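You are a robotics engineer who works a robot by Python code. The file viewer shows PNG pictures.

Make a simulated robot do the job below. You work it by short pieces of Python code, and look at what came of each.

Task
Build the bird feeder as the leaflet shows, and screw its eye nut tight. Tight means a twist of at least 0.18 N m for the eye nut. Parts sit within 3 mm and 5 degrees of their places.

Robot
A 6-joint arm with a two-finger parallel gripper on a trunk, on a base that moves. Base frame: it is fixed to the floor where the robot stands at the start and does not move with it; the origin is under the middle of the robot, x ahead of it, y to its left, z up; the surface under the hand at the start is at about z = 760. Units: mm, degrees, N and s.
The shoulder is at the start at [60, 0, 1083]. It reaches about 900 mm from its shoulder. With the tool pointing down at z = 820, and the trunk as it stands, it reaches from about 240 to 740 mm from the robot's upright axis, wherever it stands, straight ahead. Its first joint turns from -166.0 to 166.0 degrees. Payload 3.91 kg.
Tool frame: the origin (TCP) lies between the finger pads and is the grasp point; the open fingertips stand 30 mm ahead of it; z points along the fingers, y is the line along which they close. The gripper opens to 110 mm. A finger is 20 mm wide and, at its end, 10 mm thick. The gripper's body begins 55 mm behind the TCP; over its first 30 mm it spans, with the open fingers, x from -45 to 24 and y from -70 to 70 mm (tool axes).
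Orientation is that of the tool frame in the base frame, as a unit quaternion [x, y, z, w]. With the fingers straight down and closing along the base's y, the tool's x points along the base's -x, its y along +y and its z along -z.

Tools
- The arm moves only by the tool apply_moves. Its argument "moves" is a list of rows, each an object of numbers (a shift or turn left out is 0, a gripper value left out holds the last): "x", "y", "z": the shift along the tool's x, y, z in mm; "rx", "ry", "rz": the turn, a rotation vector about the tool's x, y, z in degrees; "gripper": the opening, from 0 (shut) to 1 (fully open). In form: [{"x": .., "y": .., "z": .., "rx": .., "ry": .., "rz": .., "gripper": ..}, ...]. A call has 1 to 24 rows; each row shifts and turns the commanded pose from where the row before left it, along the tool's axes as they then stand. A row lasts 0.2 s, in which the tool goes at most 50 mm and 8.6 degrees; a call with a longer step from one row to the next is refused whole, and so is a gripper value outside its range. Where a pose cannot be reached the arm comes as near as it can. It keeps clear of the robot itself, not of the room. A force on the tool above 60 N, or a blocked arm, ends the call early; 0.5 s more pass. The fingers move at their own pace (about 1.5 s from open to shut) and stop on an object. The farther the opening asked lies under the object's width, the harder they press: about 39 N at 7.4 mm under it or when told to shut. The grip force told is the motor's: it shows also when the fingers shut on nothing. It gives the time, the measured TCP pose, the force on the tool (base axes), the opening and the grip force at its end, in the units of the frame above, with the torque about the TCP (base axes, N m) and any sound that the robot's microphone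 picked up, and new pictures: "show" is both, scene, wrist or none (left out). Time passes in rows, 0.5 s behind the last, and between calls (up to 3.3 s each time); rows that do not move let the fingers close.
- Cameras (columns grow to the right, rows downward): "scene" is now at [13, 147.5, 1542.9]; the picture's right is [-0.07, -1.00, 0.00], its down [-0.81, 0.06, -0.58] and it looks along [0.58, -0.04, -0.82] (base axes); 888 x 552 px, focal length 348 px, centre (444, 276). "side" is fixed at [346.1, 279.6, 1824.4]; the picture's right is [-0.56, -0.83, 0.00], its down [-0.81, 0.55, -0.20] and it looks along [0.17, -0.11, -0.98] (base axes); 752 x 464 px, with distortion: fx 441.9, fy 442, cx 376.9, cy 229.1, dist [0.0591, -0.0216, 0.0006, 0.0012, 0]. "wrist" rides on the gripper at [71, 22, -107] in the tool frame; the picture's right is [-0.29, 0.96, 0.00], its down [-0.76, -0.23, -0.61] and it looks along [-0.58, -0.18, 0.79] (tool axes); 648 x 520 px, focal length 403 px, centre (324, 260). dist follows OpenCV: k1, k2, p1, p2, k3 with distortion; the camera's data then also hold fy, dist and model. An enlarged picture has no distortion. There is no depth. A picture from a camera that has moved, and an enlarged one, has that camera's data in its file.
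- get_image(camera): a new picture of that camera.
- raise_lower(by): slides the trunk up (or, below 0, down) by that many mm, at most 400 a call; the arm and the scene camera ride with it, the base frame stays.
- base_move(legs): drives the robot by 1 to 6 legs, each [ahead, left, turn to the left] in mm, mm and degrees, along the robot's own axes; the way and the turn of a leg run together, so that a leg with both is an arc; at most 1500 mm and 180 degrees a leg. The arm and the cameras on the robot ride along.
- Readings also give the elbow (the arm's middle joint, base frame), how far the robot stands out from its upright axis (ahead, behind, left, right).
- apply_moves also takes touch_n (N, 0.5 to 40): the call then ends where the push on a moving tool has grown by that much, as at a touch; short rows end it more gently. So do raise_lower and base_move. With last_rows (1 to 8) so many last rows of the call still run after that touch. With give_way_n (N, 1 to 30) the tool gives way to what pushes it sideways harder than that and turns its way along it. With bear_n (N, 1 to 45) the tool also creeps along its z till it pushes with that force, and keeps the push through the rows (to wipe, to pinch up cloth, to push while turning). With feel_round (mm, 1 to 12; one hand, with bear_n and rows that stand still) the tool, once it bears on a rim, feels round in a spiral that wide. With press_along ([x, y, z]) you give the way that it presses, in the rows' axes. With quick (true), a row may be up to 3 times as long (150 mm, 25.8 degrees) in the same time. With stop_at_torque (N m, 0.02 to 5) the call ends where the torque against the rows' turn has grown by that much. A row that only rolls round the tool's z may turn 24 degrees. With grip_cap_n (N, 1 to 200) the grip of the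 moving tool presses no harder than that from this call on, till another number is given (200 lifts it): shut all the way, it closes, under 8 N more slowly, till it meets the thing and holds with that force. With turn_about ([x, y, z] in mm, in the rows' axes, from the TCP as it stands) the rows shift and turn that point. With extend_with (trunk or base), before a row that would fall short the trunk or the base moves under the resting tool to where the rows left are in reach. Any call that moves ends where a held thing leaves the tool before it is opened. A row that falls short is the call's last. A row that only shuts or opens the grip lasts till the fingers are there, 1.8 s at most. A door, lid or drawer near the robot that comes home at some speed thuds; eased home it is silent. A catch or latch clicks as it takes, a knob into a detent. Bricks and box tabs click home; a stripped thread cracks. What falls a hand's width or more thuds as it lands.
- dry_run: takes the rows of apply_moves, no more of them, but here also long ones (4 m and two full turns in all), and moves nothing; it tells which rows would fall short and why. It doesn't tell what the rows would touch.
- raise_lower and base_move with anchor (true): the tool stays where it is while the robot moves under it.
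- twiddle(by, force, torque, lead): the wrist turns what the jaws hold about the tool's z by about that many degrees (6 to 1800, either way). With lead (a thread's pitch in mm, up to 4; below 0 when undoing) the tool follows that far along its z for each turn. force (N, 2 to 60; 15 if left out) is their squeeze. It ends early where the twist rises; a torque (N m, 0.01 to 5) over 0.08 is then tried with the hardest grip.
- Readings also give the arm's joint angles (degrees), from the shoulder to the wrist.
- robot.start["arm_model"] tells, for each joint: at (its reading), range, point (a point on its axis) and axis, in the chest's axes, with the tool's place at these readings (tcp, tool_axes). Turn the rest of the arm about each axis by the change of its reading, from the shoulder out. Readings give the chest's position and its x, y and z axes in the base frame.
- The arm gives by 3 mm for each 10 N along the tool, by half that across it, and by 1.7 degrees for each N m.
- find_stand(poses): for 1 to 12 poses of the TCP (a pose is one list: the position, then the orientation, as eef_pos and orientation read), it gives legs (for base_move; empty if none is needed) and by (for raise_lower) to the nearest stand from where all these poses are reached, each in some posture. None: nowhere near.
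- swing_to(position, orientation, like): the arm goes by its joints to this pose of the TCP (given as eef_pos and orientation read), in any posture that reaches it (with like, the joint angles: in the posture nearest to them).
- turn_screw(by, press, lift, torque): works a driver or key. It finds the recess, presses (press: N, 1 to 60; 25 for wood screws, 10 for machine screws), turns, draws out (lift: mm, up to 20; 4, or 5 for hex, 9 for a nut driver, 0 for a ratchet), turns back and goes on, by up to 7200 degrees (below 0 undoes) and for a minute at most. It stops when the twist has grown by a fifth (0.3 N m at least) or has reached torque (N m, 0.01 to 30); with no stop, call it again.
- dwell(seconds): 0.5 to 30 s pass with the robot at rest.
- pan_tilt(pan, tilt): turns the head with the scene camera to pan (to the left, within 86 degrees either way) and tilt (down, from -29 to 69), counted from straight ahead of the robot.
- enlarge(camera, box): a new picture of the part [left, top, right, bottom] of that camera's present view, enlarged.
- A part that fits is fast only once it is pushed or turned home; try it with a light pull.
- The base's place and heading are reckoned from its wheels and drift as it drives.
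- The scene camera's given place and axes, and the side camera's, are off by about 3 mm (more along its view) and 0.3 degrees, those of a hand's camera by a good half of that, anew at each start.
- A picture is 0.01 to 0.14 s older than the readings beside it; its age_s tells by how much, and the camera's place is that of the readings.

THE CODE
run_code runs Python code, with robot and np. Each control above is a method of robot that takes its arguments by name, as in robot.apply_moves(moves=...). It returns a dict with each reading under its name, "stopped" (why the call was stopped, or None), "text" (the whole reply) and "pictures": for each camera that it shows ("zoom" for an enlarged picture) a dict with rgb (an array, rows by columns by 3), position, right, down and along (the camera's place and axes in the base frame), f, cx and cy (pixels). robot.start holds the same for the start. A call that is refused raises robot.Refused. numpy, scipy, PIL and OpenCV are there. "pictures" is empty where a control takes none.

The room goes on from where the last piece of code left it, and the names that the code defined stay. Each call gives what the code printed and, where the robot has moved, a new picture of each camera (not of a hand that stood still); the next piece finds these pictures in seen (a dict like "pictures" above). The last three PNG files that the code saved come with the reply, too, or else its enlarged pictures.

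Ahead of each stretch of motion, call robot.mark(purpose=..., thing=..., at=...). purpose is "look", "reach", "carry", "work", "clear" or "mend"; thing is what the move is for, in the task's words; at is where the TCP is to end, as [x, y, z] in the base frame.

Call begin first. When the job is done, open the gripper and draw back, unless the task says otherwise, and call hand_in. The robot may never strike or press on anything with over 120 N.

Request:
begin()

```text
The code runs in /workdir/runs/start0.
time: 0.0
eef_pos: [418.4, -193.8, 1013.9]
orientation: [0.0, 1.0, 0.0, 0.0]
wrist_force: [0.4, -0.1, 0.2]
wrist_torque: [0.01, 0.01, 0.0]
finger_gap: 110.3
grasp_force: 0.0
joint angles: [28.4, 26.6, 0.0, 95.0, 0.0, 58.4, -28.4]
elbow: [180.7, -66.0, 1424.5]
trunk travel left (down, up): [-523.0, 67.0]
robot x, y, heading: [-1.7, 2.1, 0.0]
stands out: [474.0, 296.0, 296.0, 296.0]
chest position: [0.8, 0.1, 1082.9]
chest axes: [[1.0, 0.0, -0.0005], [0.0, 1.0, 0.0], [0.0005, 0.0, 1.0]]
head pan, tilt: [-4.2, 54.7]
at 0 s; pictures: scene, wrist, side
```

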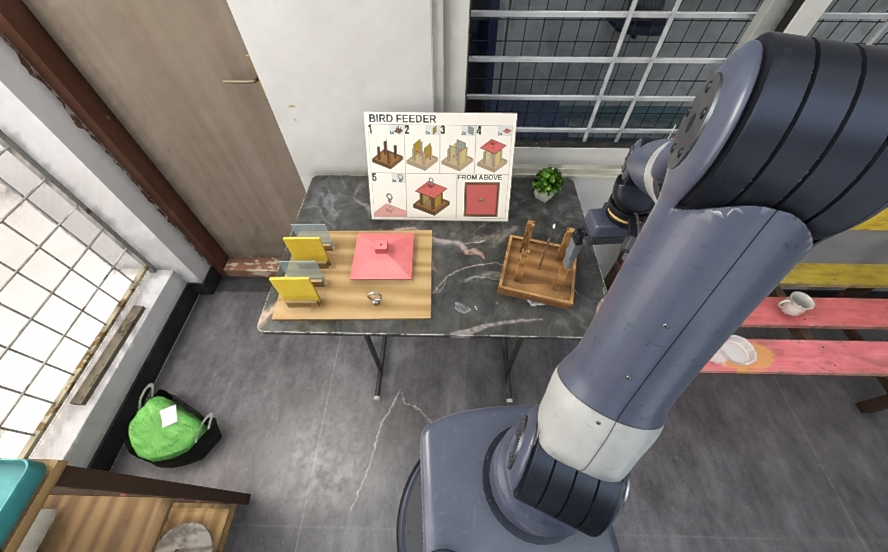

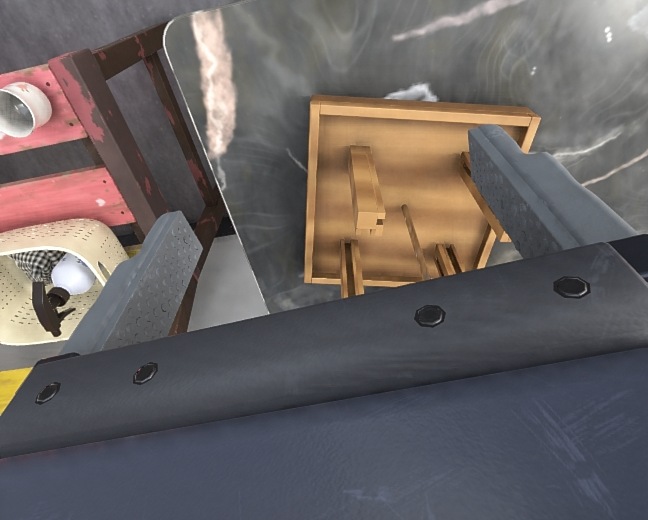

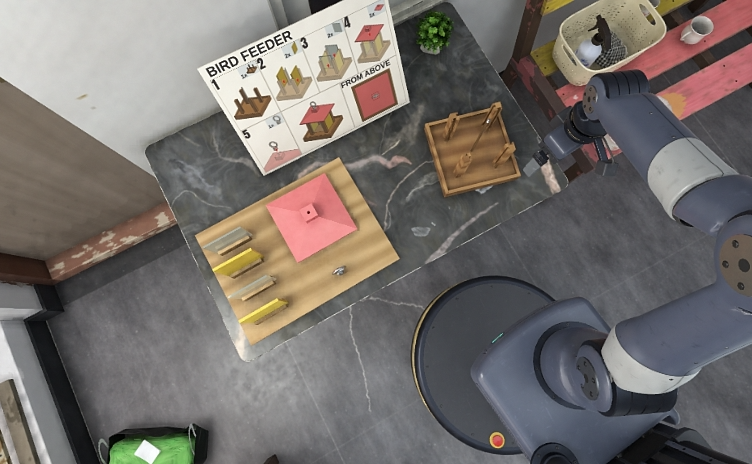

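```python
from PIL import Image
print(robot.start.keys())
print(robot.start['arm_model'])
r=robot.enlarge(camera='scene',box=[355,105,525,225])
Image.fromarray(r['pictures']['zoom']['rgb']).save('a.png')
print(r['text'])
r=robot.enlarge(camera='side',box=[190,0,420,180])
Image.fromarray(r['pictures']['zoom']['rgb']).save('b.png')
print(r['pictures']['zoom'].keys(), r['pictures']['zoom']['rgb'].shape)
```

```text
dict_keys(['stopped', 'text', 'time', 'eef_pos', 'orientation', 'wrist_force', 'wrist_torque', 'finger_gap', 'grasp_force', 'joint angles', 'elbow', 'trunk travel left (down, up)', 'robot x, y, heading', 'stands out', 'chest position', 'chest axes', 'head pan, tilt', 'pictures', 'arm_model'])
{'at': [28.44, 26.62, 0.0, 94.98, 0.0, 58.4, -28.44], 'range': [[-164.0, 164.0], [-84.0, 118.0], [0.0, 0.0], [2.0, 152.0], [-164.0, 164.0], [-115.0, 115.0], [-172.0, 172.0]], 'point': [[59.5, 0.0, -165.4], [59.4, 0.0, 0.2], [102.4, -23.3, 97.8], [179.1, -64.9, 339.1], [245.9, -101.0, 257.2], [417.0, -193.7, 137.6], [417.1, -193.7, 67.6]], 'axis': [[0.0005, 0.0, -1.0], [0.4762, 0.8793, 0.0003], [0.0, 0.0, 0.0], [0.4762, 0.8793, 0.0003], [0.7492, -0.4056, -0.5237], [0.4762, 0.8793, 0.0002], [0.0004, 0.0, -1.0]], 'slides': [False, False, False, False, False, False, False], 'tcp': [417.1, -193.7, -67.4], 'tool_axes': [[-1.0, 0.0, -0.0004], [0.0, 1.0, 0.0], [0.0004, 0.0, -1.0]]}
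4.60 times; it has an f, cx and cy of its own
dict_keys(['position', 'right', 'down', 'along', 'f', 'cx', 'cy', 'age_s', 'rgb']) (459, 752, 3)
at 0 s; pictures: a.png, b.png
```

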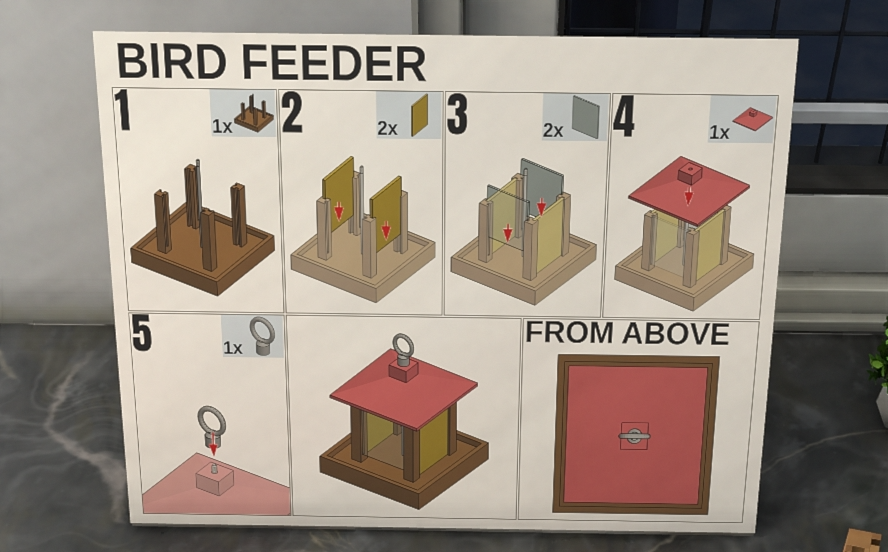

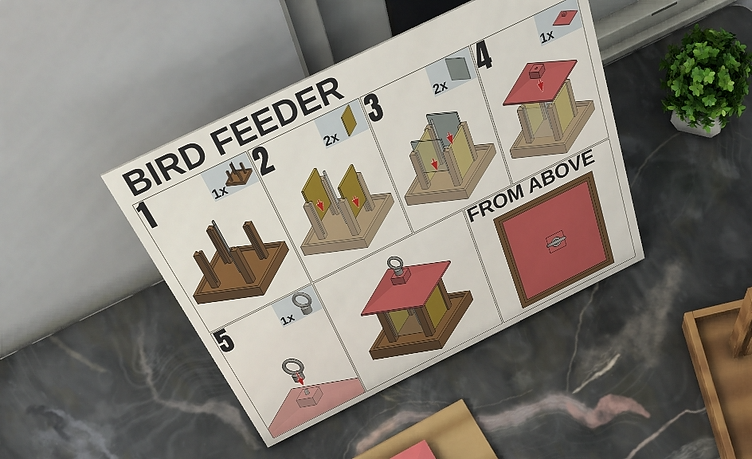

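```python
Z={}
def zoom(cam,box,name,up=1):
    r=robot.enlarge(camera=cam,box=box)
    p=r['pictures']['zoom']; Z[name]=p
    im=Image.fromarray(p['rgb'])
    if up!=1: im=im.resize((int(im.width*up),int(im.height*up)),Image.LANCZOS)
    im.save(name+'.png')
    print(name,r['text'],p['rgb'].shape,p['f'],p['cx'],p['cy'])
    return p
zoom('scene',[365,122,445,175],'l1')
zoom('scene',[437,122,517,175],'l2')
zoom('scene',[405,170,515,222],'l3')
```

```text
l1 10.41 times; it has an f, cx and cy of its own (552, 888, 3) 3628.3 850.2 1603.9
l2 10.41 times; it has an f, cx and cy of its own (552, 888, 3) 3628.3 100.3 1603.9
l3 8.07 times; it has an f, cx and cy of its own (552, 888, 3) 2812.3 314.8 921.8
at 0 s; pictures: l1.png, l2.png, l3.png
```

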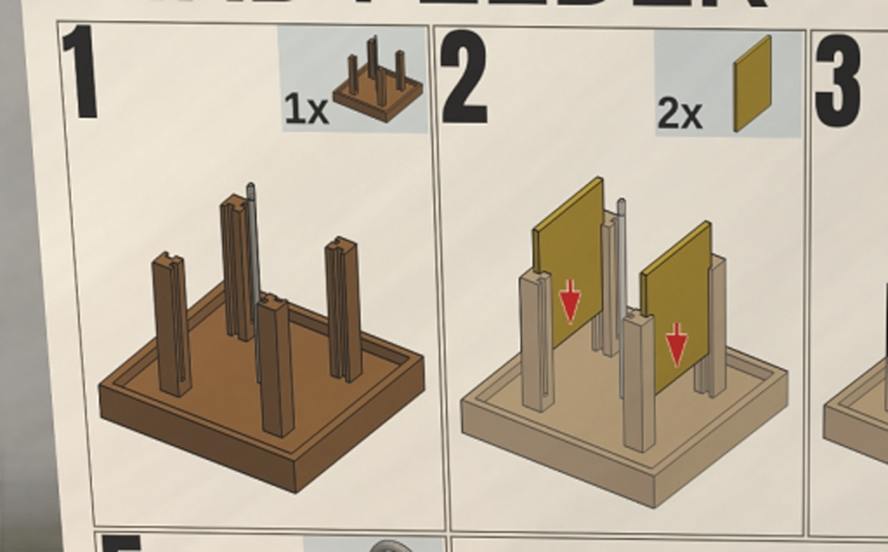

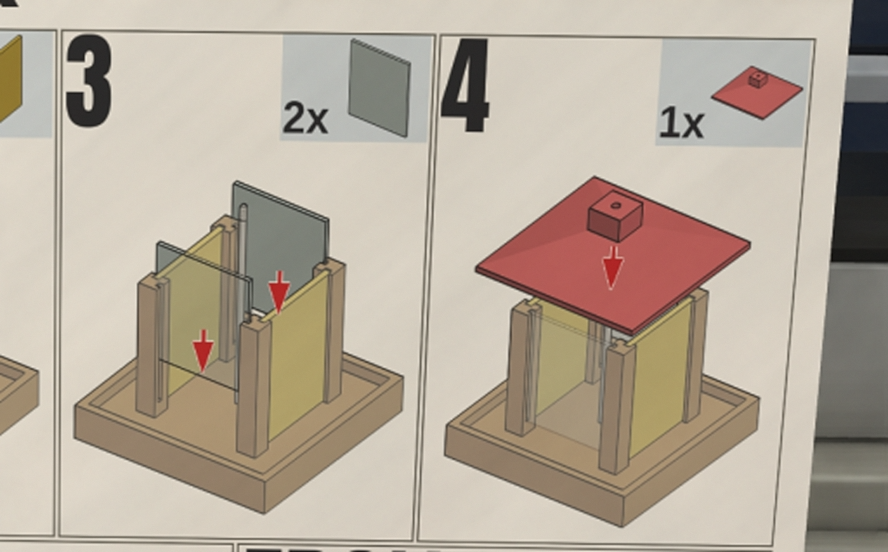

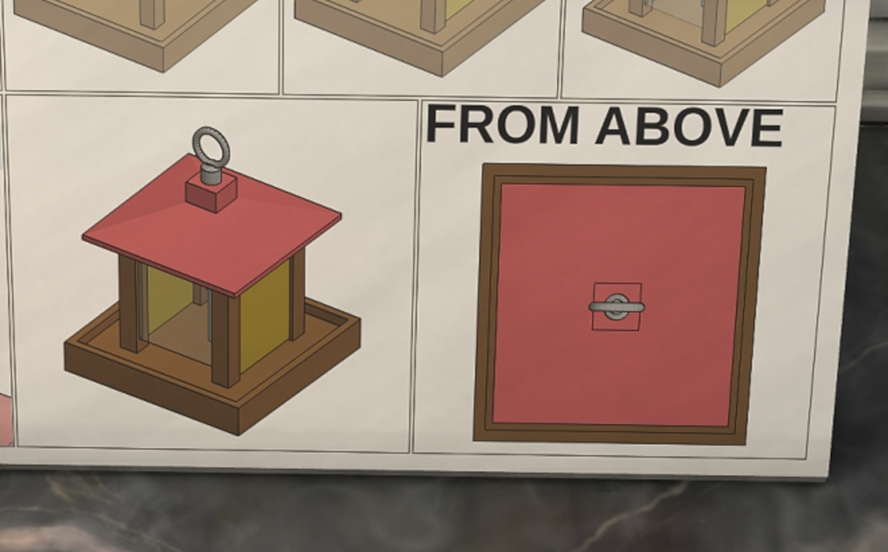

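```python
zoom('scene',[465,215,613,311],'base_scene')
zoom('side',[400,95,560,205],'base_side')
zoom('wrist',[290,85,550,305],'base_wrist')
```

```text
base_scene 5.75 times; it has an f, cx and cy of its own (552, 888, 3) 2003.1 -102.2 350.8
base_side 4.19 times; it has an f, cx and cy of its own (459, 752, 3) 1850.1 -51.4 558.6
base_wrist 2.36 times; it has an f, cx and cy of its own (520, 648, 3) 952.1 97.1 413.6
at 0 s; pictures: base_scene.png, base_side.png, base_wrist.png
```

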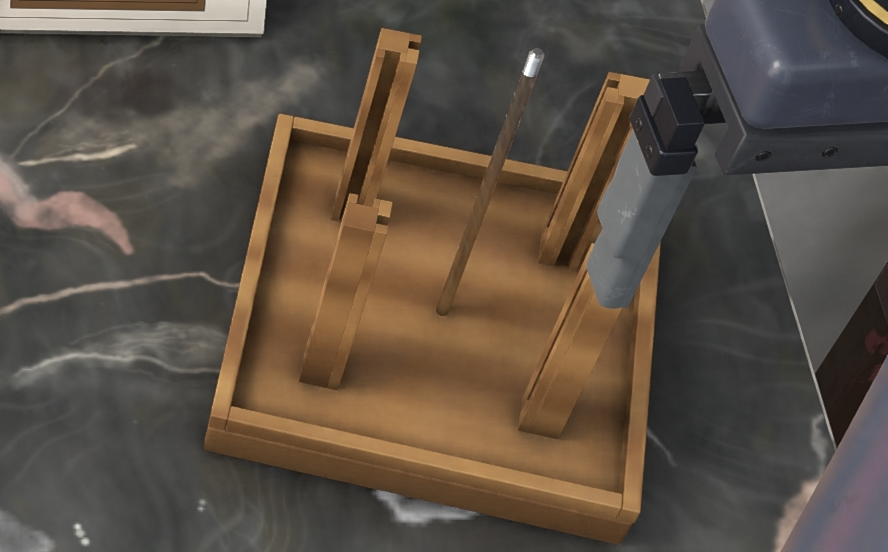

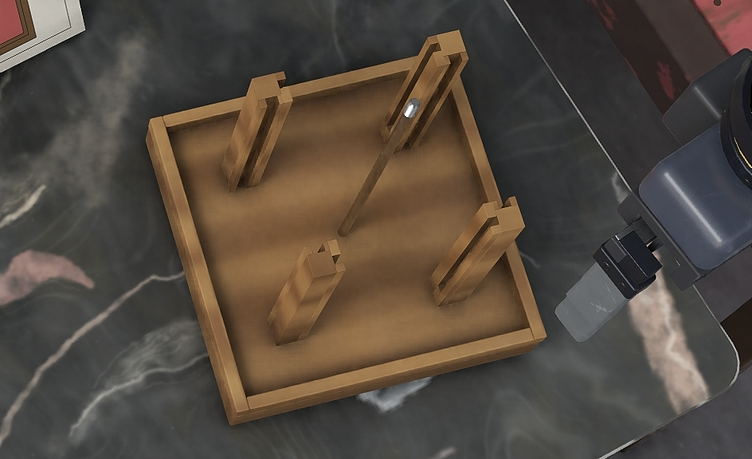

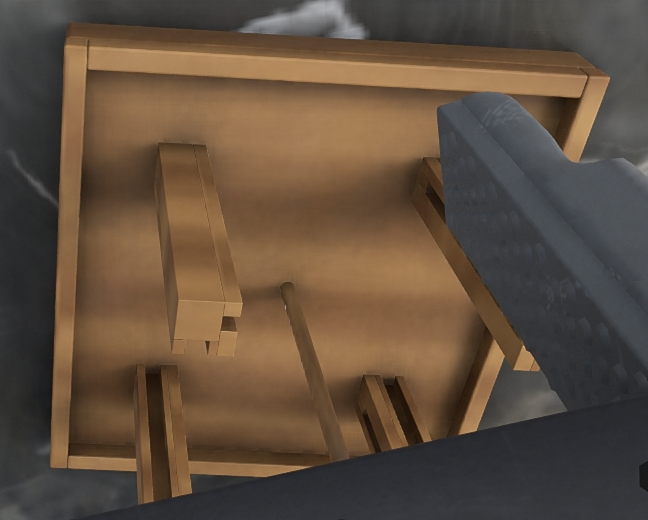

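```python
zoom('scene',[240,218,388,314],'pan_scene')
zoom('side',[180,220,340,335],'pan_side')
zoom('scene',[320,222,468,318],'roof_scene')
```

```text
pan_scene 5.75 times; it has an f, cx and cy of its own (552, 888, 3) 2003.1 1191.5 333.5
pan_side 4.00 times; it has an f, cx and cy of its own (459, 752, 3) 1769.4 840.2 36.4
roof_scene 5.75 times; it has an f, cx and cy of its own (552, 888, 3) 2003.1 731.5 310.5
at 0 s; pictures: pan_scene.png, pan_side.png, roof_scene.png
```

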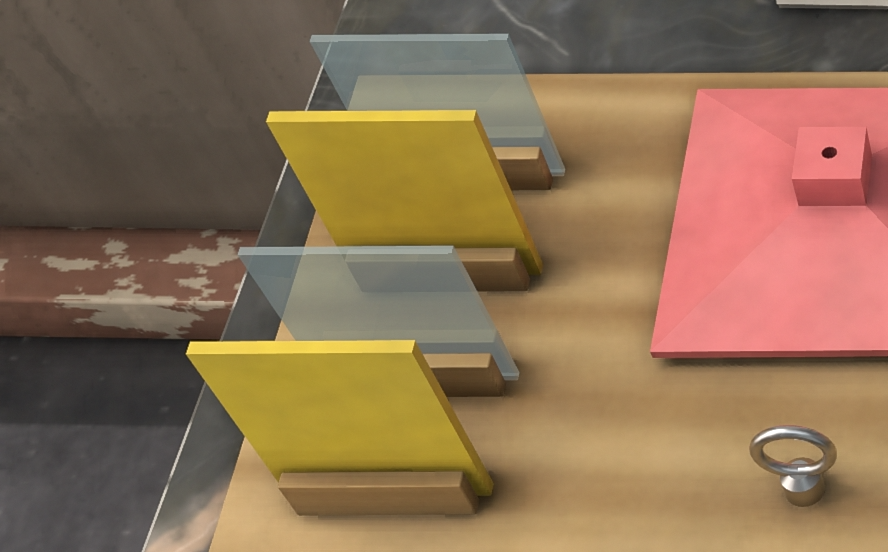

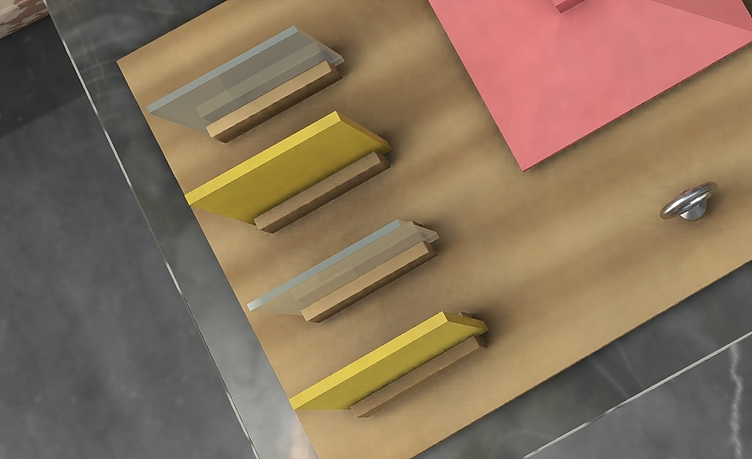

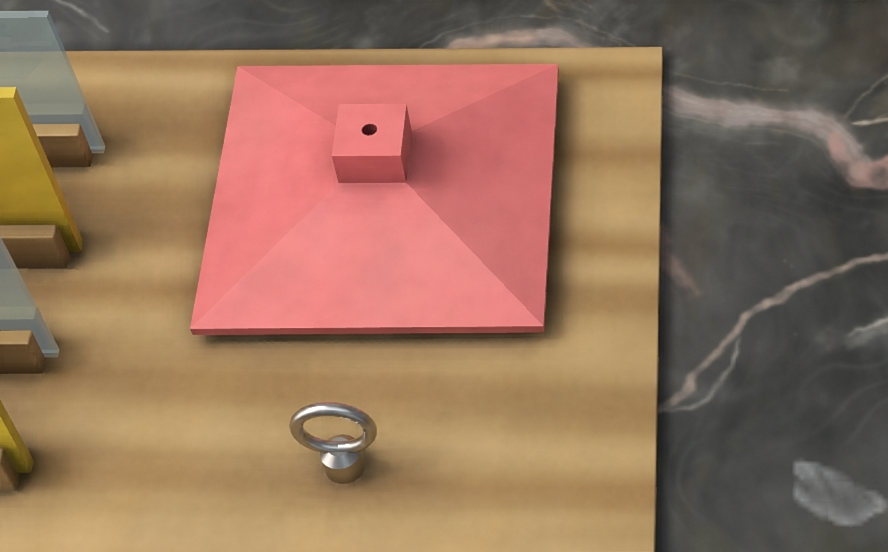

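```python
import cv2
from scipy.spatial.transform import Rotation as Rot
from scipy.optimize import least_squares
from PIL import ImageDraw
np.set_printoptions(precision=2,suppress=True,linewidth=150)
def ray(p,u,v):
    d=np.array(p['along'])+np.array(p['right'])*(u-p['cx'])/p['f']+np.array(p['down'])*(v-p['cy'])/p['f']
    return np.array(p['position'],float),d/np.linalg.norm(d)
def onz(p,u,v,z):
    o,d=ray(p,u,v); return o+d*(z-o[2])/d[2]
def proj(p,X):
    X=np.atleast_2d(X)-np.array(p['position'])
    M=np.linalg.inv(np.array([p['right'],p['down'],p['along']]).T)
    c=X@M.T
    return np.stack([p['cx']+p['f']*c[:,0]/c[:,2],p['cy']+p['f']*c[:,1]/c[:,2]],1)
def tri(obs):
    A=np.zeros((3,3));b=np.zeros(3)
    for p,u,v in obs:
        o,d=ray(p,u,v);M=np.eye(3)-np.outer(d,d);A+=M;b+=M@o
    X=np.linalg.solve(A,b)
    return X,[round(float(np.linalg.norm(np.cross(X-ray(p,u,v)[0],ray(p,u,v)[1]))),2) for p,u,v in obs]
def crop(p,box,name,s=4,grid=20,pts=None,segs=None):
    l,t,r,b=box
    im=Image.fromarray(p['rgb']).crop(box).resize((int((r-l)*s),int((b-t)*s)),Image.BICUBIC)
    d=ImageDraw.Draw(im)
    if grid:
        for x in range((l//grid+1)*grid,r,grid):
            X=(x-l+.5)*s; d.line([(X,0),(X,8)],fill=(0,255,255)); d.text((X+2,8),str(x),fill=(0,255,255))
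            for y in range((t//grid+1)*grid,b,grid):
                Y=(y-t+.5)*s; d.rectangle([X-1,Y-1,X,Y],fill=(0,255,255))
        for y in range((t//grid+1)*grid,b,grid):
            Y=(y-t+.5)*s; d.line([(0,Y),(8,Y)],fill=(0,255,255)); d.text((10,Y-4),str(y),fill=(0,255,255))
    if pts is not None:
        for u,v in pts:
            X=(u-l+.5)*s;Y=(v-t+.5)*s; d.ellipse([X-2,Y-2,X+2,Y+2],outline=(255,0,255))
    if segs is not None:
        for a,c in segs:
            d.line([((a[0]-l+.5)*s,(a[1]-t+.5)*s),((c[0]-l+.5)*s,(c[1]-t+.5)*s)],fill=(0,255,0))
    im.save(name+'.png')
for k in ['base_scene','base_side','base_wrist']:
    print(k,{a:b for a,b in Z[k].items() if a!='rgb'})
zoom('wrist',[320,170,428,256],'p_w')
crop(Z['p_w'],[130,180,450,480],'c1',s=3)
crop(Z['base_scene'],[320,15,680,255],'c2',s=3.3)
zoom('side',[425,95,535,178],'p_side')
crop(Z['p_side'],[120,10,660,420],'c3',s=2.2)
```

```text
base_scene {'position': array([  13. ,  147.5, 1542.9]), 'right': array([-0.07, -1.  ,  0.  ]), 'down': array([-0.81,  0.06, -0.58]), 'along': array([ 0.58, -0.04, -0.82]), 'f': 2003.1, 'cx': -102.2, 'cy': 350.8, 'age_s': 0.026}
base_side {'position': array([ 346.1,  279.6, 1824.4]), 'right': array([-0.56, -0.83,  0.  ]), 'down': array([-0.81,  0.55, -0.2 ]), 'along': array([ 0.17, -0.11, -0.98]), 'f': 1850.1, 'cx': -51.4, 'cy': 558.6, 'age_s': 0.05}
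base_wrist {'position': array([ 347.6, -171.9, 1120.6]), 'right': array([ 0.29,  0.96, -0.  ]), 'down': array([ 0.76, -0.23,  0.61]), 'along': array([ 0.58, -0.18, -0.79]), 'f': 952.1, 'cx': 97.1, 'cy': 413.6, 'age_s': 0.034}
p_w 6.00 times; it has an f, cx and cy of its own (520, 648, 3) 2416.8 24.0 542.0
p_side 5.55 times; it has an f, cx and cy of its own (459, 752, 3) 2452.4 -191.6 740.0
at 0 s; pictures: c2.png, p_side.png, c3.png
```

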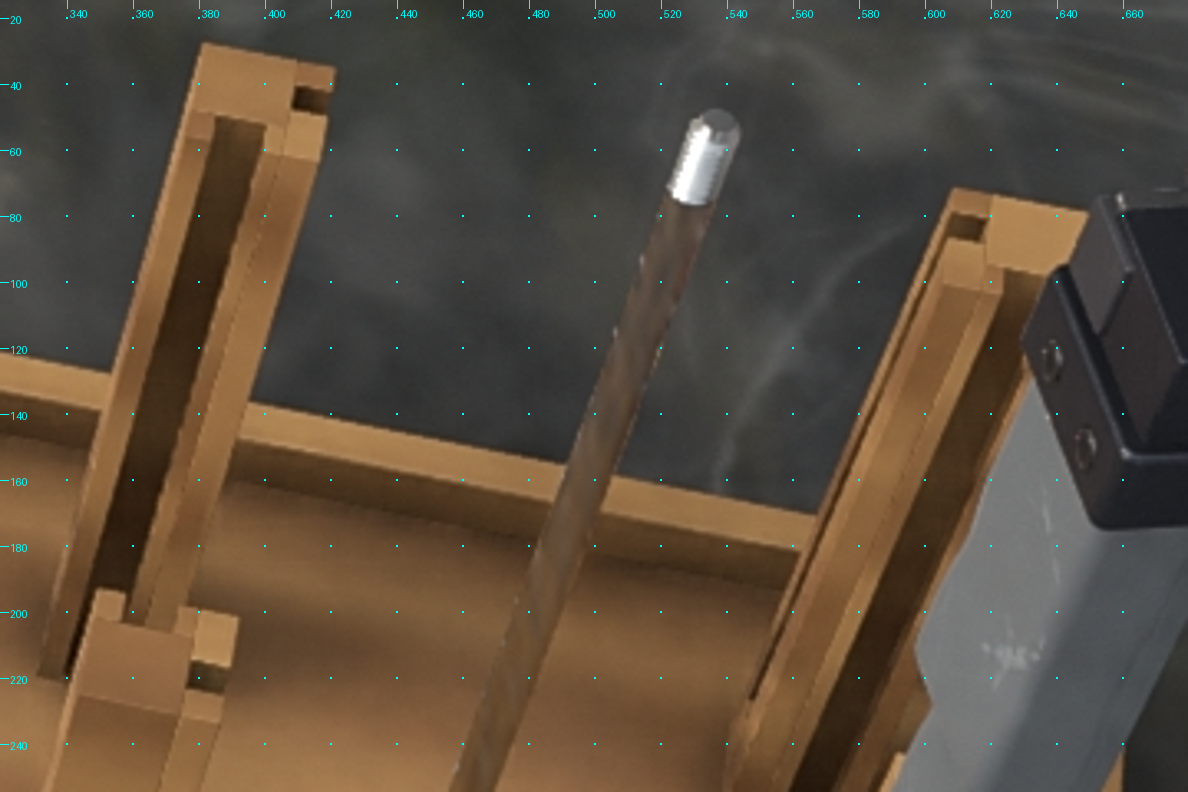

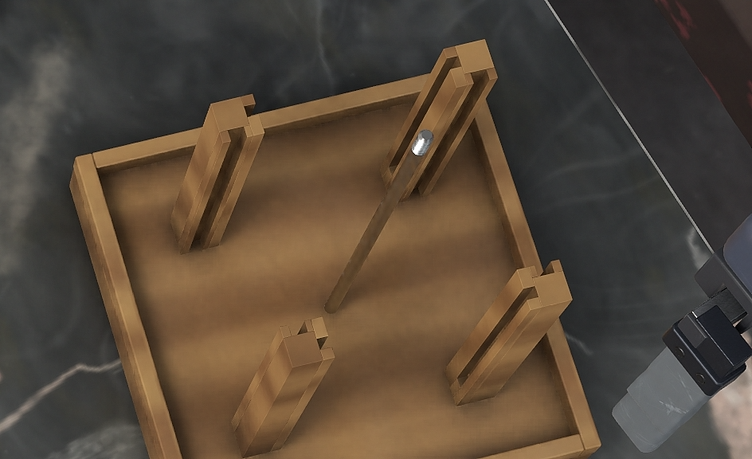

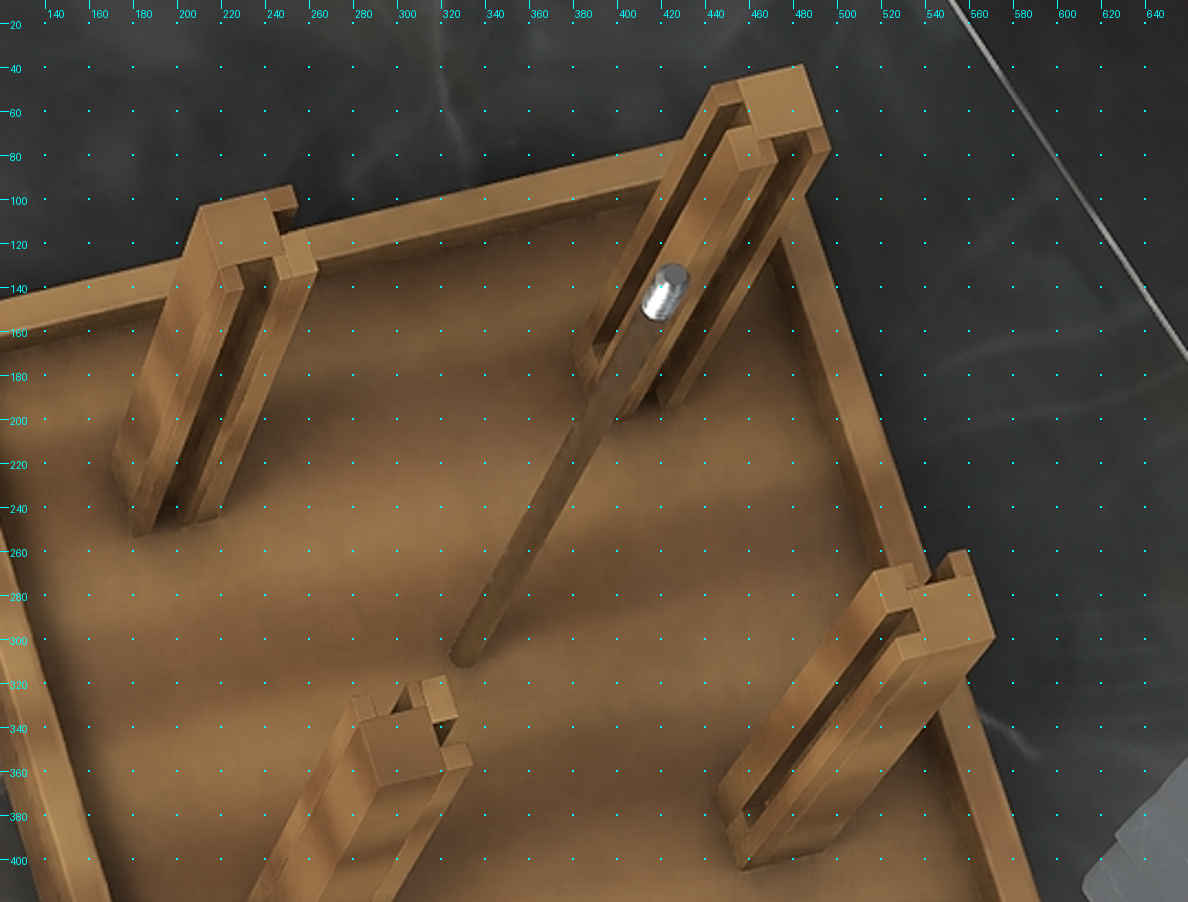

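```python
print([list(Z['base_scene'][k]) for k in ['right','down','along']])
S=Z['base_scene'];D=Z['p_side'];W=Z['base_wrist'];D0=Z['base_side']
print('FL outer top',tri([(S,381,27.5),(D,210.5,103.5)]))
print('FL inner top',tri([(S,416,63.5),(D,264,132)]))
print('FR inner top',tri([(S,604,99.5),(D,456.5,87)]))
print('NL inner top',tri([(S,391.5,201.5),(D,321.5,316.5)]))
print('NL outer top',tri([(S,342,225.5),(D,292,367)]))
print('NR outer top',tri([(W,178,300),(D,572,299)]))
print('rod top',tri([(S,537.5,53),(D,426,135)]))
print('rod bottom',tri([(S,442.5,312),(D,330,307),(W,287,288)]))
print('tray NL top',tri([(S,209,426),(D0,240,416),(W,610,77)]))
print('tray NR top',tri([(S,640,513),(D0,547,337),(W,65,38)]))
print('tray FL top',tri([(S,279,114),(D0,150,119)]))
print('tray FR top',tri([(D0,454,47),(W,50,467)]))
crop(Z['p_w'],[130,180,450,480],'c1',s=3)
crop(W,[0,0,648,520],'c2',s=2)
```

```text
[[np.float64(-0.0734), np.float64(-0.9973), np.float64(0.0001)], [np.float64(-0.814), np.float64(0.0599), np.float64(-0.5778)], [np.float64(0.5762), np.float64(-0.0425), np.float64(-0.8162)]]
FL outer top (array([ 632.03, -114.76,  894.02]), [0.47, 0.47])
FL inner top (array([ 609.78, -125.73,  893.36]), [0.51, 0.51])
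FR inner top (array([ 580.74, -201.58,  895.59]), [0.44, 0.44])
NL inner top (array([532.47, -97.61, 893.54]), [0.74, 0.74])
NL outer top (array([522.08, -75.01, 892.65]), [0.38, 0.38])
NR outer top (array([ 483.59, -188.49,  889.14]), [1.95, 1.95])
rod top (array([ 557.05, -150.53,  952.93]), [0.72, 0.72])
rod bottom (array([ 559.26, -152.83,  774.17]), [0.33, 2.16, 1.97])
tray NL top (array([500.54, -30.57, 781.67]), [1.9, 2.16, 3.94])
tray NR top (array([ 436.02, -209.11,  784.98]), [1.31, 2.06, 1.09])
tray FL top (array([678.13, -93.79, 787.21]), [0.56, 0.56])
tray FR top (array([ 612.45, -273.36,  789.42]), [1.44, 1.44])
at 0 s; pictures: c1.png, c2.png
```

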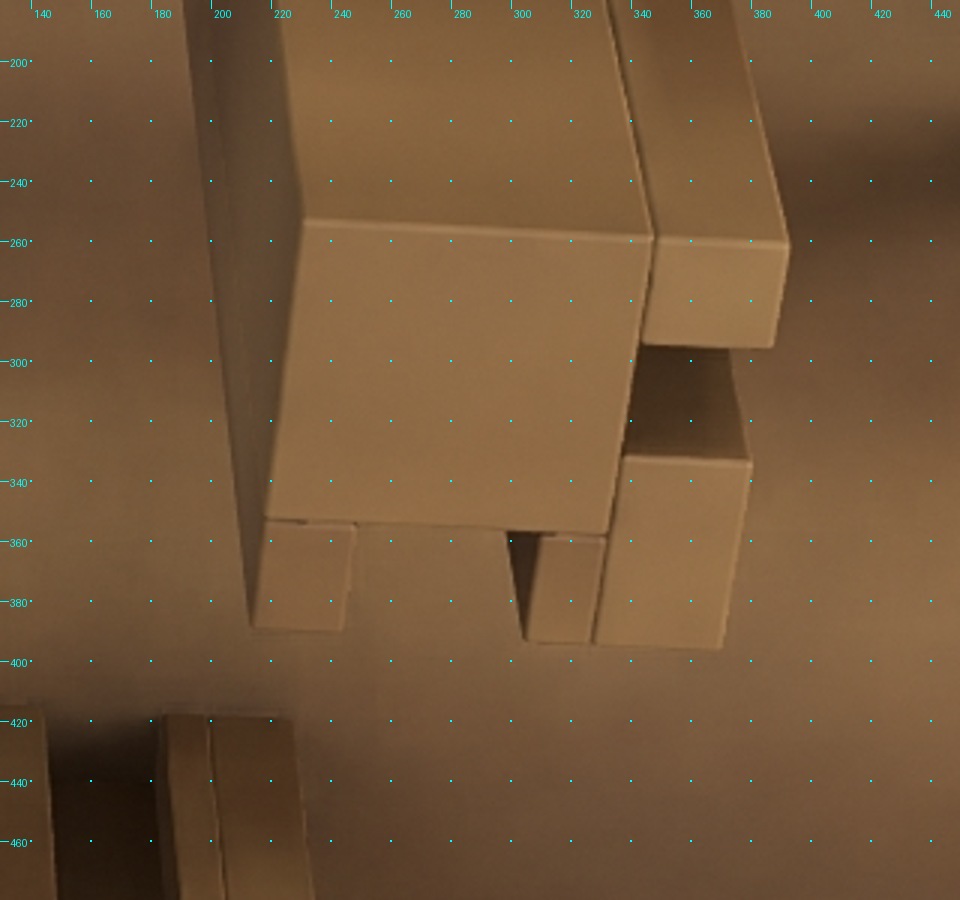

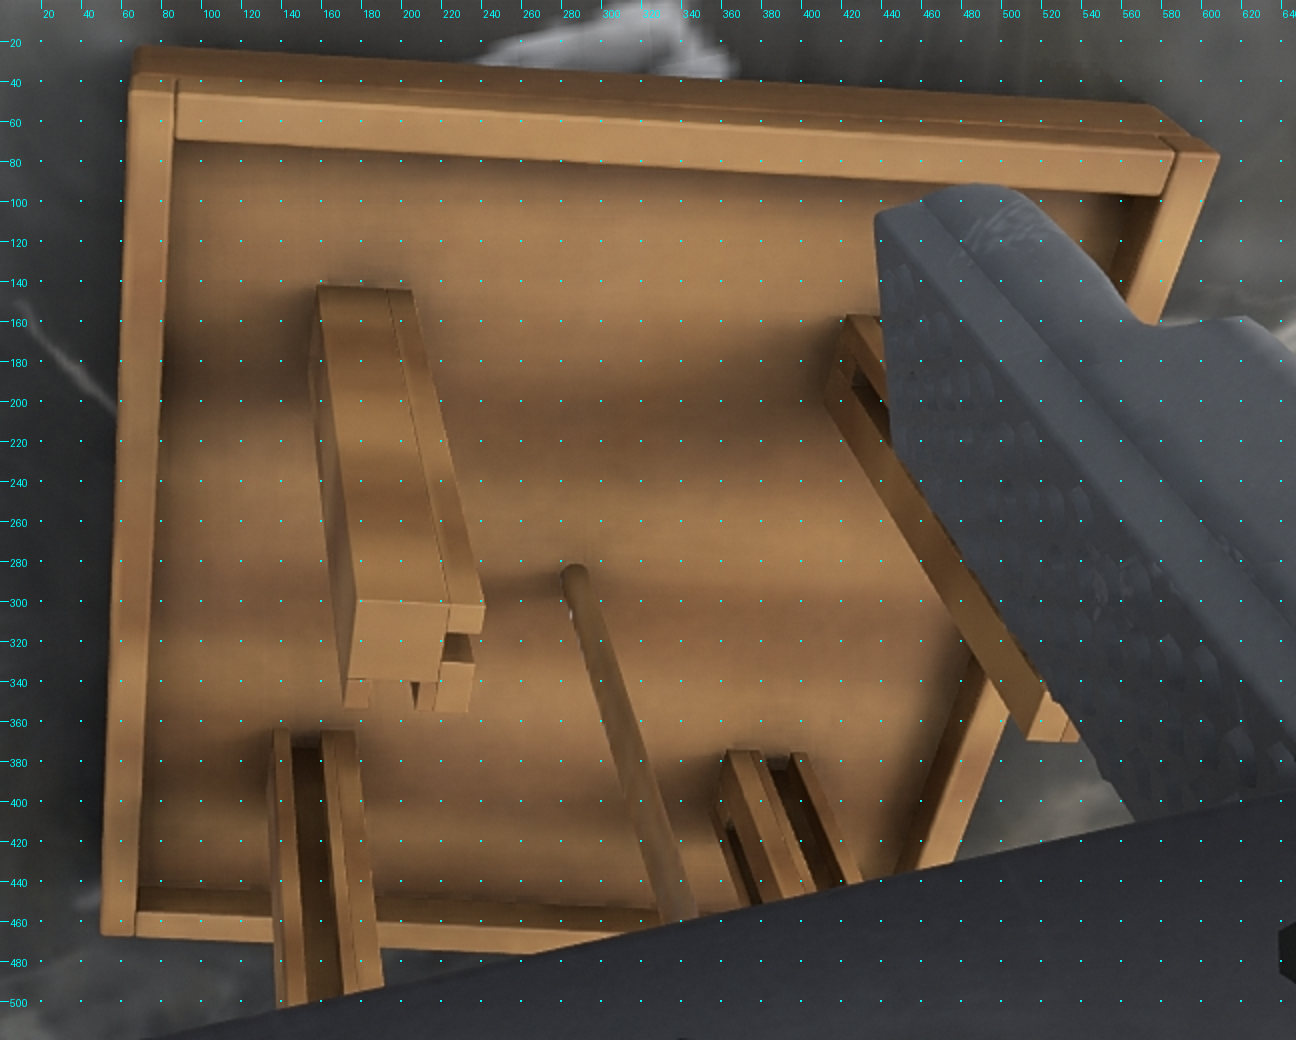

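```python
zoom('side',[195,222,305,297],'panA_side')
zoom('side',[200,262,310,337],'panB_side')
crop(Z['pan_scene'],[170,20,590,530],'c1',s=2.6)
crop(Z['panA_side'],[60,0,520,340],'c2',s=3)
crop(Z['panB_side'],[160,50,620,430],'c3',s=3)
```

```text
panA_side 6.14 times; it has an f, cx and cy of its own (459, 752, 3) 2711.3 1149.7 43.4
panB_side 6.14 times; it has an f, cx and cy of its own (459, 752, 3) 2711.3 1119.1 -199.9
at 0 s; pictures: c1.png, c2.png, c3.png
```

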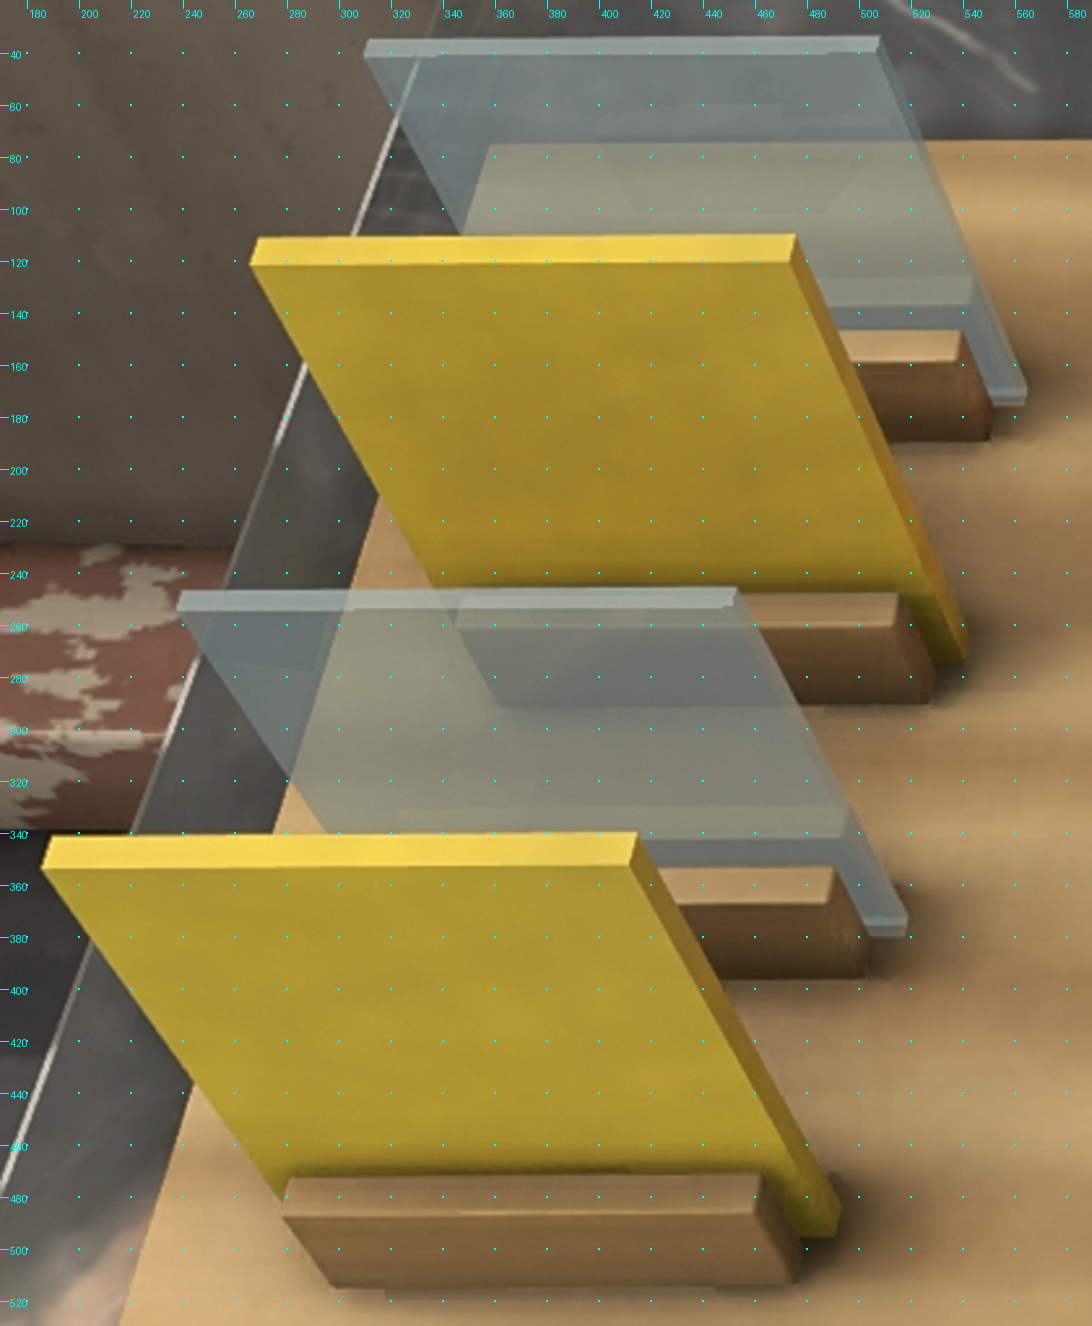

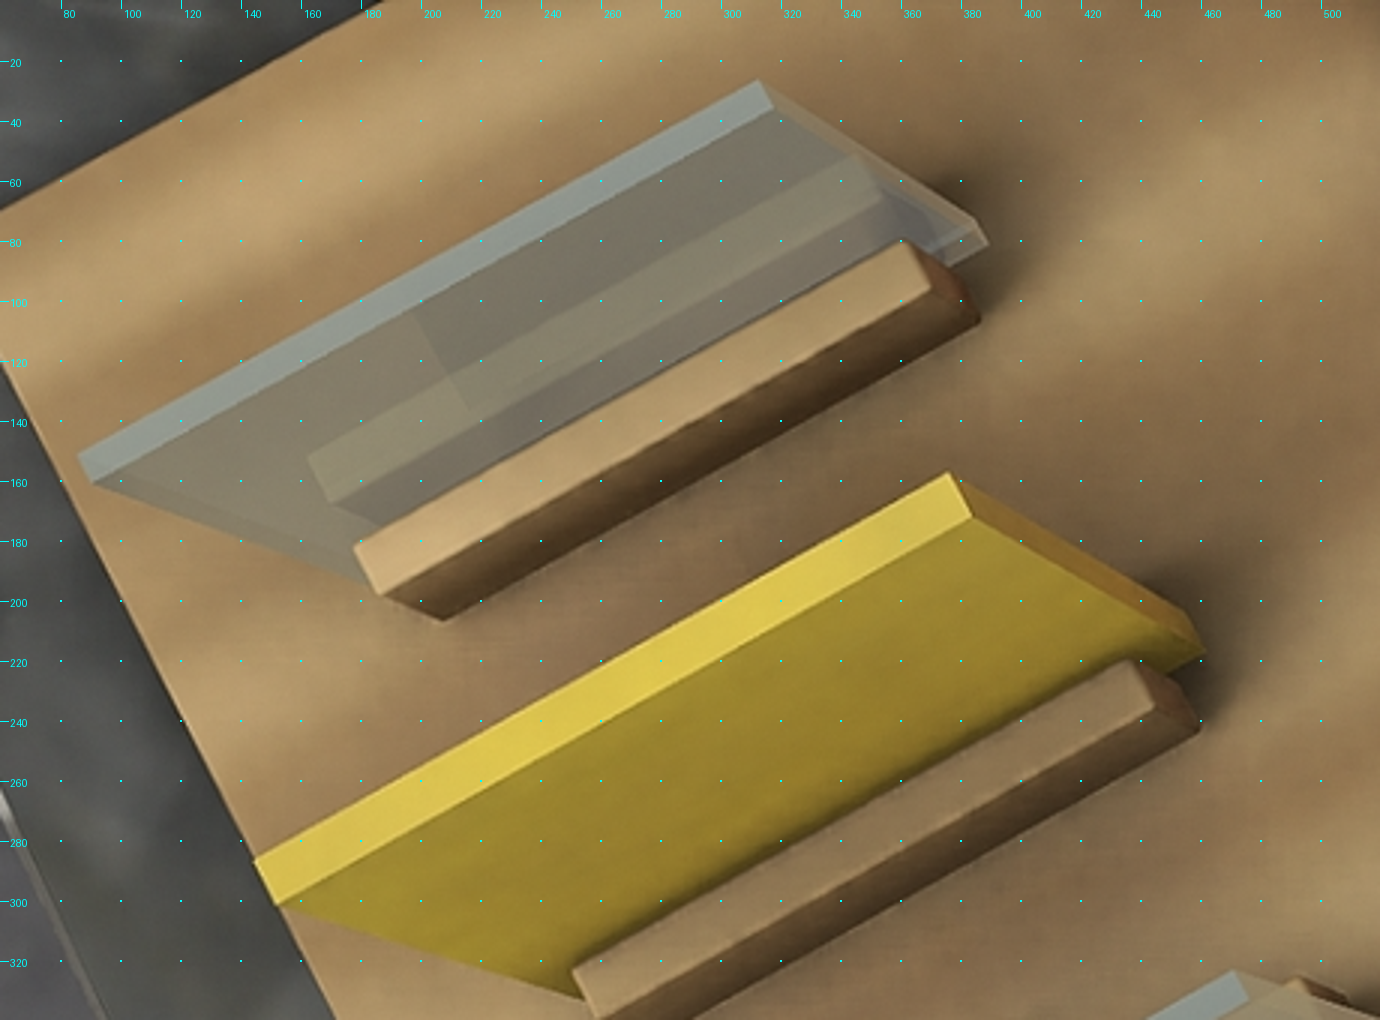

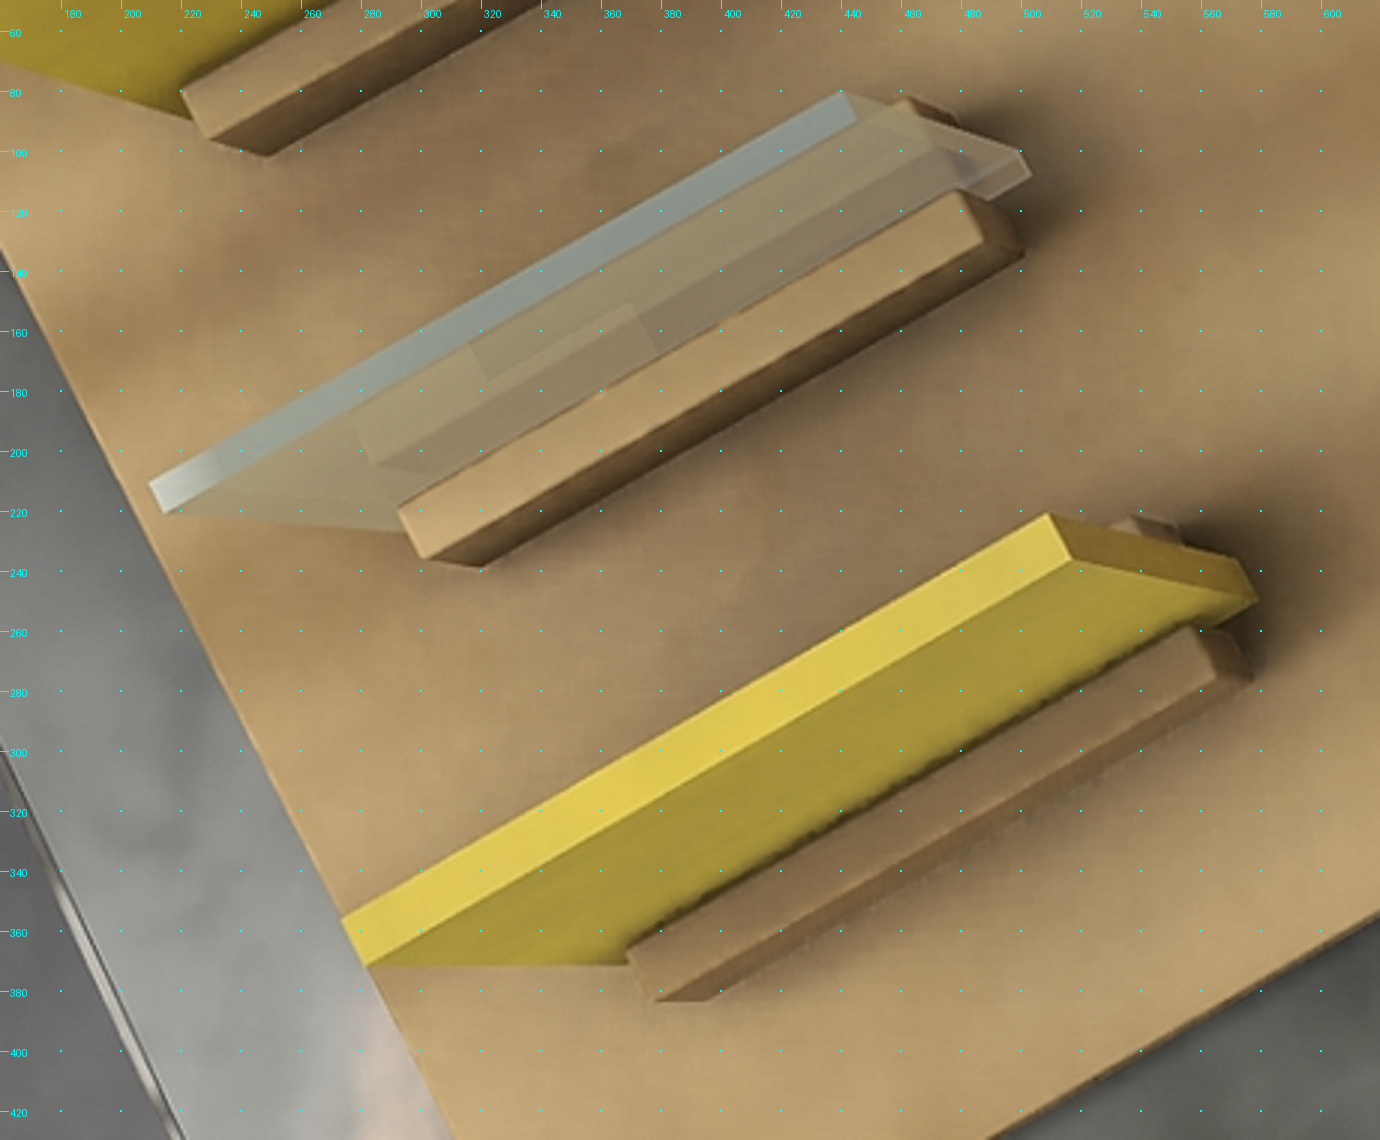

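```python
PS=Z['pan_scene'];PA=Z['panA_side'];PB=Z['panB_side']
# corners: far-left, near-left, near-right, far-right (top), near-right bottom
pobs={
'C2':([(311.5,34.5),(309.5,41.5),(506.5,40),(508,33),(563.5,175.5)],PA,[(85.3,151),(90.3,160.7),(317.5,35.3),(312.3,26),(389.5,81)]),
'Y2':([(268.8,111),(265.5,121.5),(473.3,120.3),(475.5,109.5),(540,275)],PA,[(144.3,286.5),(151.7,301.5),(384,171.7),(376,157),(461.5,217)]),
'C1':([(240,246.5),(237.5,254.7),(451.5,253.3),(453,245),(517.7,379.7)],PB,[(209.2,210.5),(214.3,220.7),(445.7,89.5),(440.5,79.7),(503.7,107.7)]),
'Y1':([(189.5,341),(185.3,353.7),(411.3,352.3),(414.5,339.3),(490.5,495)],PB,[(273.3,356),(281.5,371.7),(517,236),(509,220.5),(579.3,249.7)])}
for k,(a,p,b) in pobs.items():
    X=[tri([(PS,*u),(p,*v)]) for u,v in zip(a,b)]
    P=np.array([x[0] for x in X]);print(k,P,[x[1] for x in X])
    e=(P[0]+P[1]-P[2]-P[3])/2
    print('  centre',P[:4].mean(0),'w',np.linalg.norm(e),'ang',np.degrees(np.arctan2(e[1],e[0])),'t',np.linalg.norm((P[0]-P[1]+P[3]-P[2])/2))
zoom('side',[240,168,390,268],'roof_side')
zoom('side',[285,232,395,307],'nut_side')
crop(Z['roof_scene'],[170,40,590,500],'c1',s=2.6)
crop(Z['roof_side'],[150,0,620,459],'c2',s=2.6)
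crop(Z['nut_side'],[300,170,450,300],'c3',s=6,grid=10)
```

```text
C2 [[691.86 506.36 864.23]
 [687.98 506.77 863.68]
 [681.51 415.72 864.4 ]
 [685.34 415.38 865.  ]
 [684.95 415.82 762.55]] [[0.68, 0.68], [0.7, 0.7], [0.57, 0.57], [0.52, 0.52], [0.49, 0.49]]
  centre [686.67 461.06 864.33] w 91.25078761493461 ang 85.91484128205856 t 3.9167933495024845
Y2 [[633.87 510.32 876.53]
 [627.96 510.81 876.25]
 [621.65 419.66 876.51]
 [627.6  419.28 876.96]
 [621.99 420.46 762.78]] [[0.72, 0.72], [0.64, 0.64], [0.44, 0.44], [0.51, 0.51], [0.44, 0.44]]
  centre [627.77 465.02 876.56] w 91.31523326438972 ang 86.0503807749654 t 5.961559772697035
C1 [[567.82 514.88 864.05]
 [563.88 515.35 863.46]
 [557.43 424.12 864.04]
 [561.23 423.73 864.91]
 [561.09 424.36 761.96]] [[0.44, 0.44], [0.46, 0.46], [0.33, 0.33], [0.35, 0.35], [0.26, 0.26]]
  centre [562.59 469.52 864.11] w 91.42487163880534 ang 85.90879178851866 t 3.9612120986249586
Y1 [[509.88 518.83 876.38]
 [503.79 519.28 876.14]
 [497.62 428.31 876.25]
 [503.59 427.72 876.88]
 [497.79 428.75 763.  ]] [[0.55, 0.55], [0.58, 0.58], [0.35, 0.35], [0.35, 0.35], [0.19, 0.19]]
  centre [503.72 473.54 876.41] w 91.25331484830086 ang 86.08347108734333 t 6.066270374714019
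roof_side 4.60 times; it has an f, cx and cy of its own (459, 752, 3) 2030.8 659.0 280.2
nut_side 6.14 times; it has an f, cx and cy of its own (459, 752, 3) 2711.3 601.6 -17.9
at 0 s; pictures: c1.png, c2.png, c3.png
```

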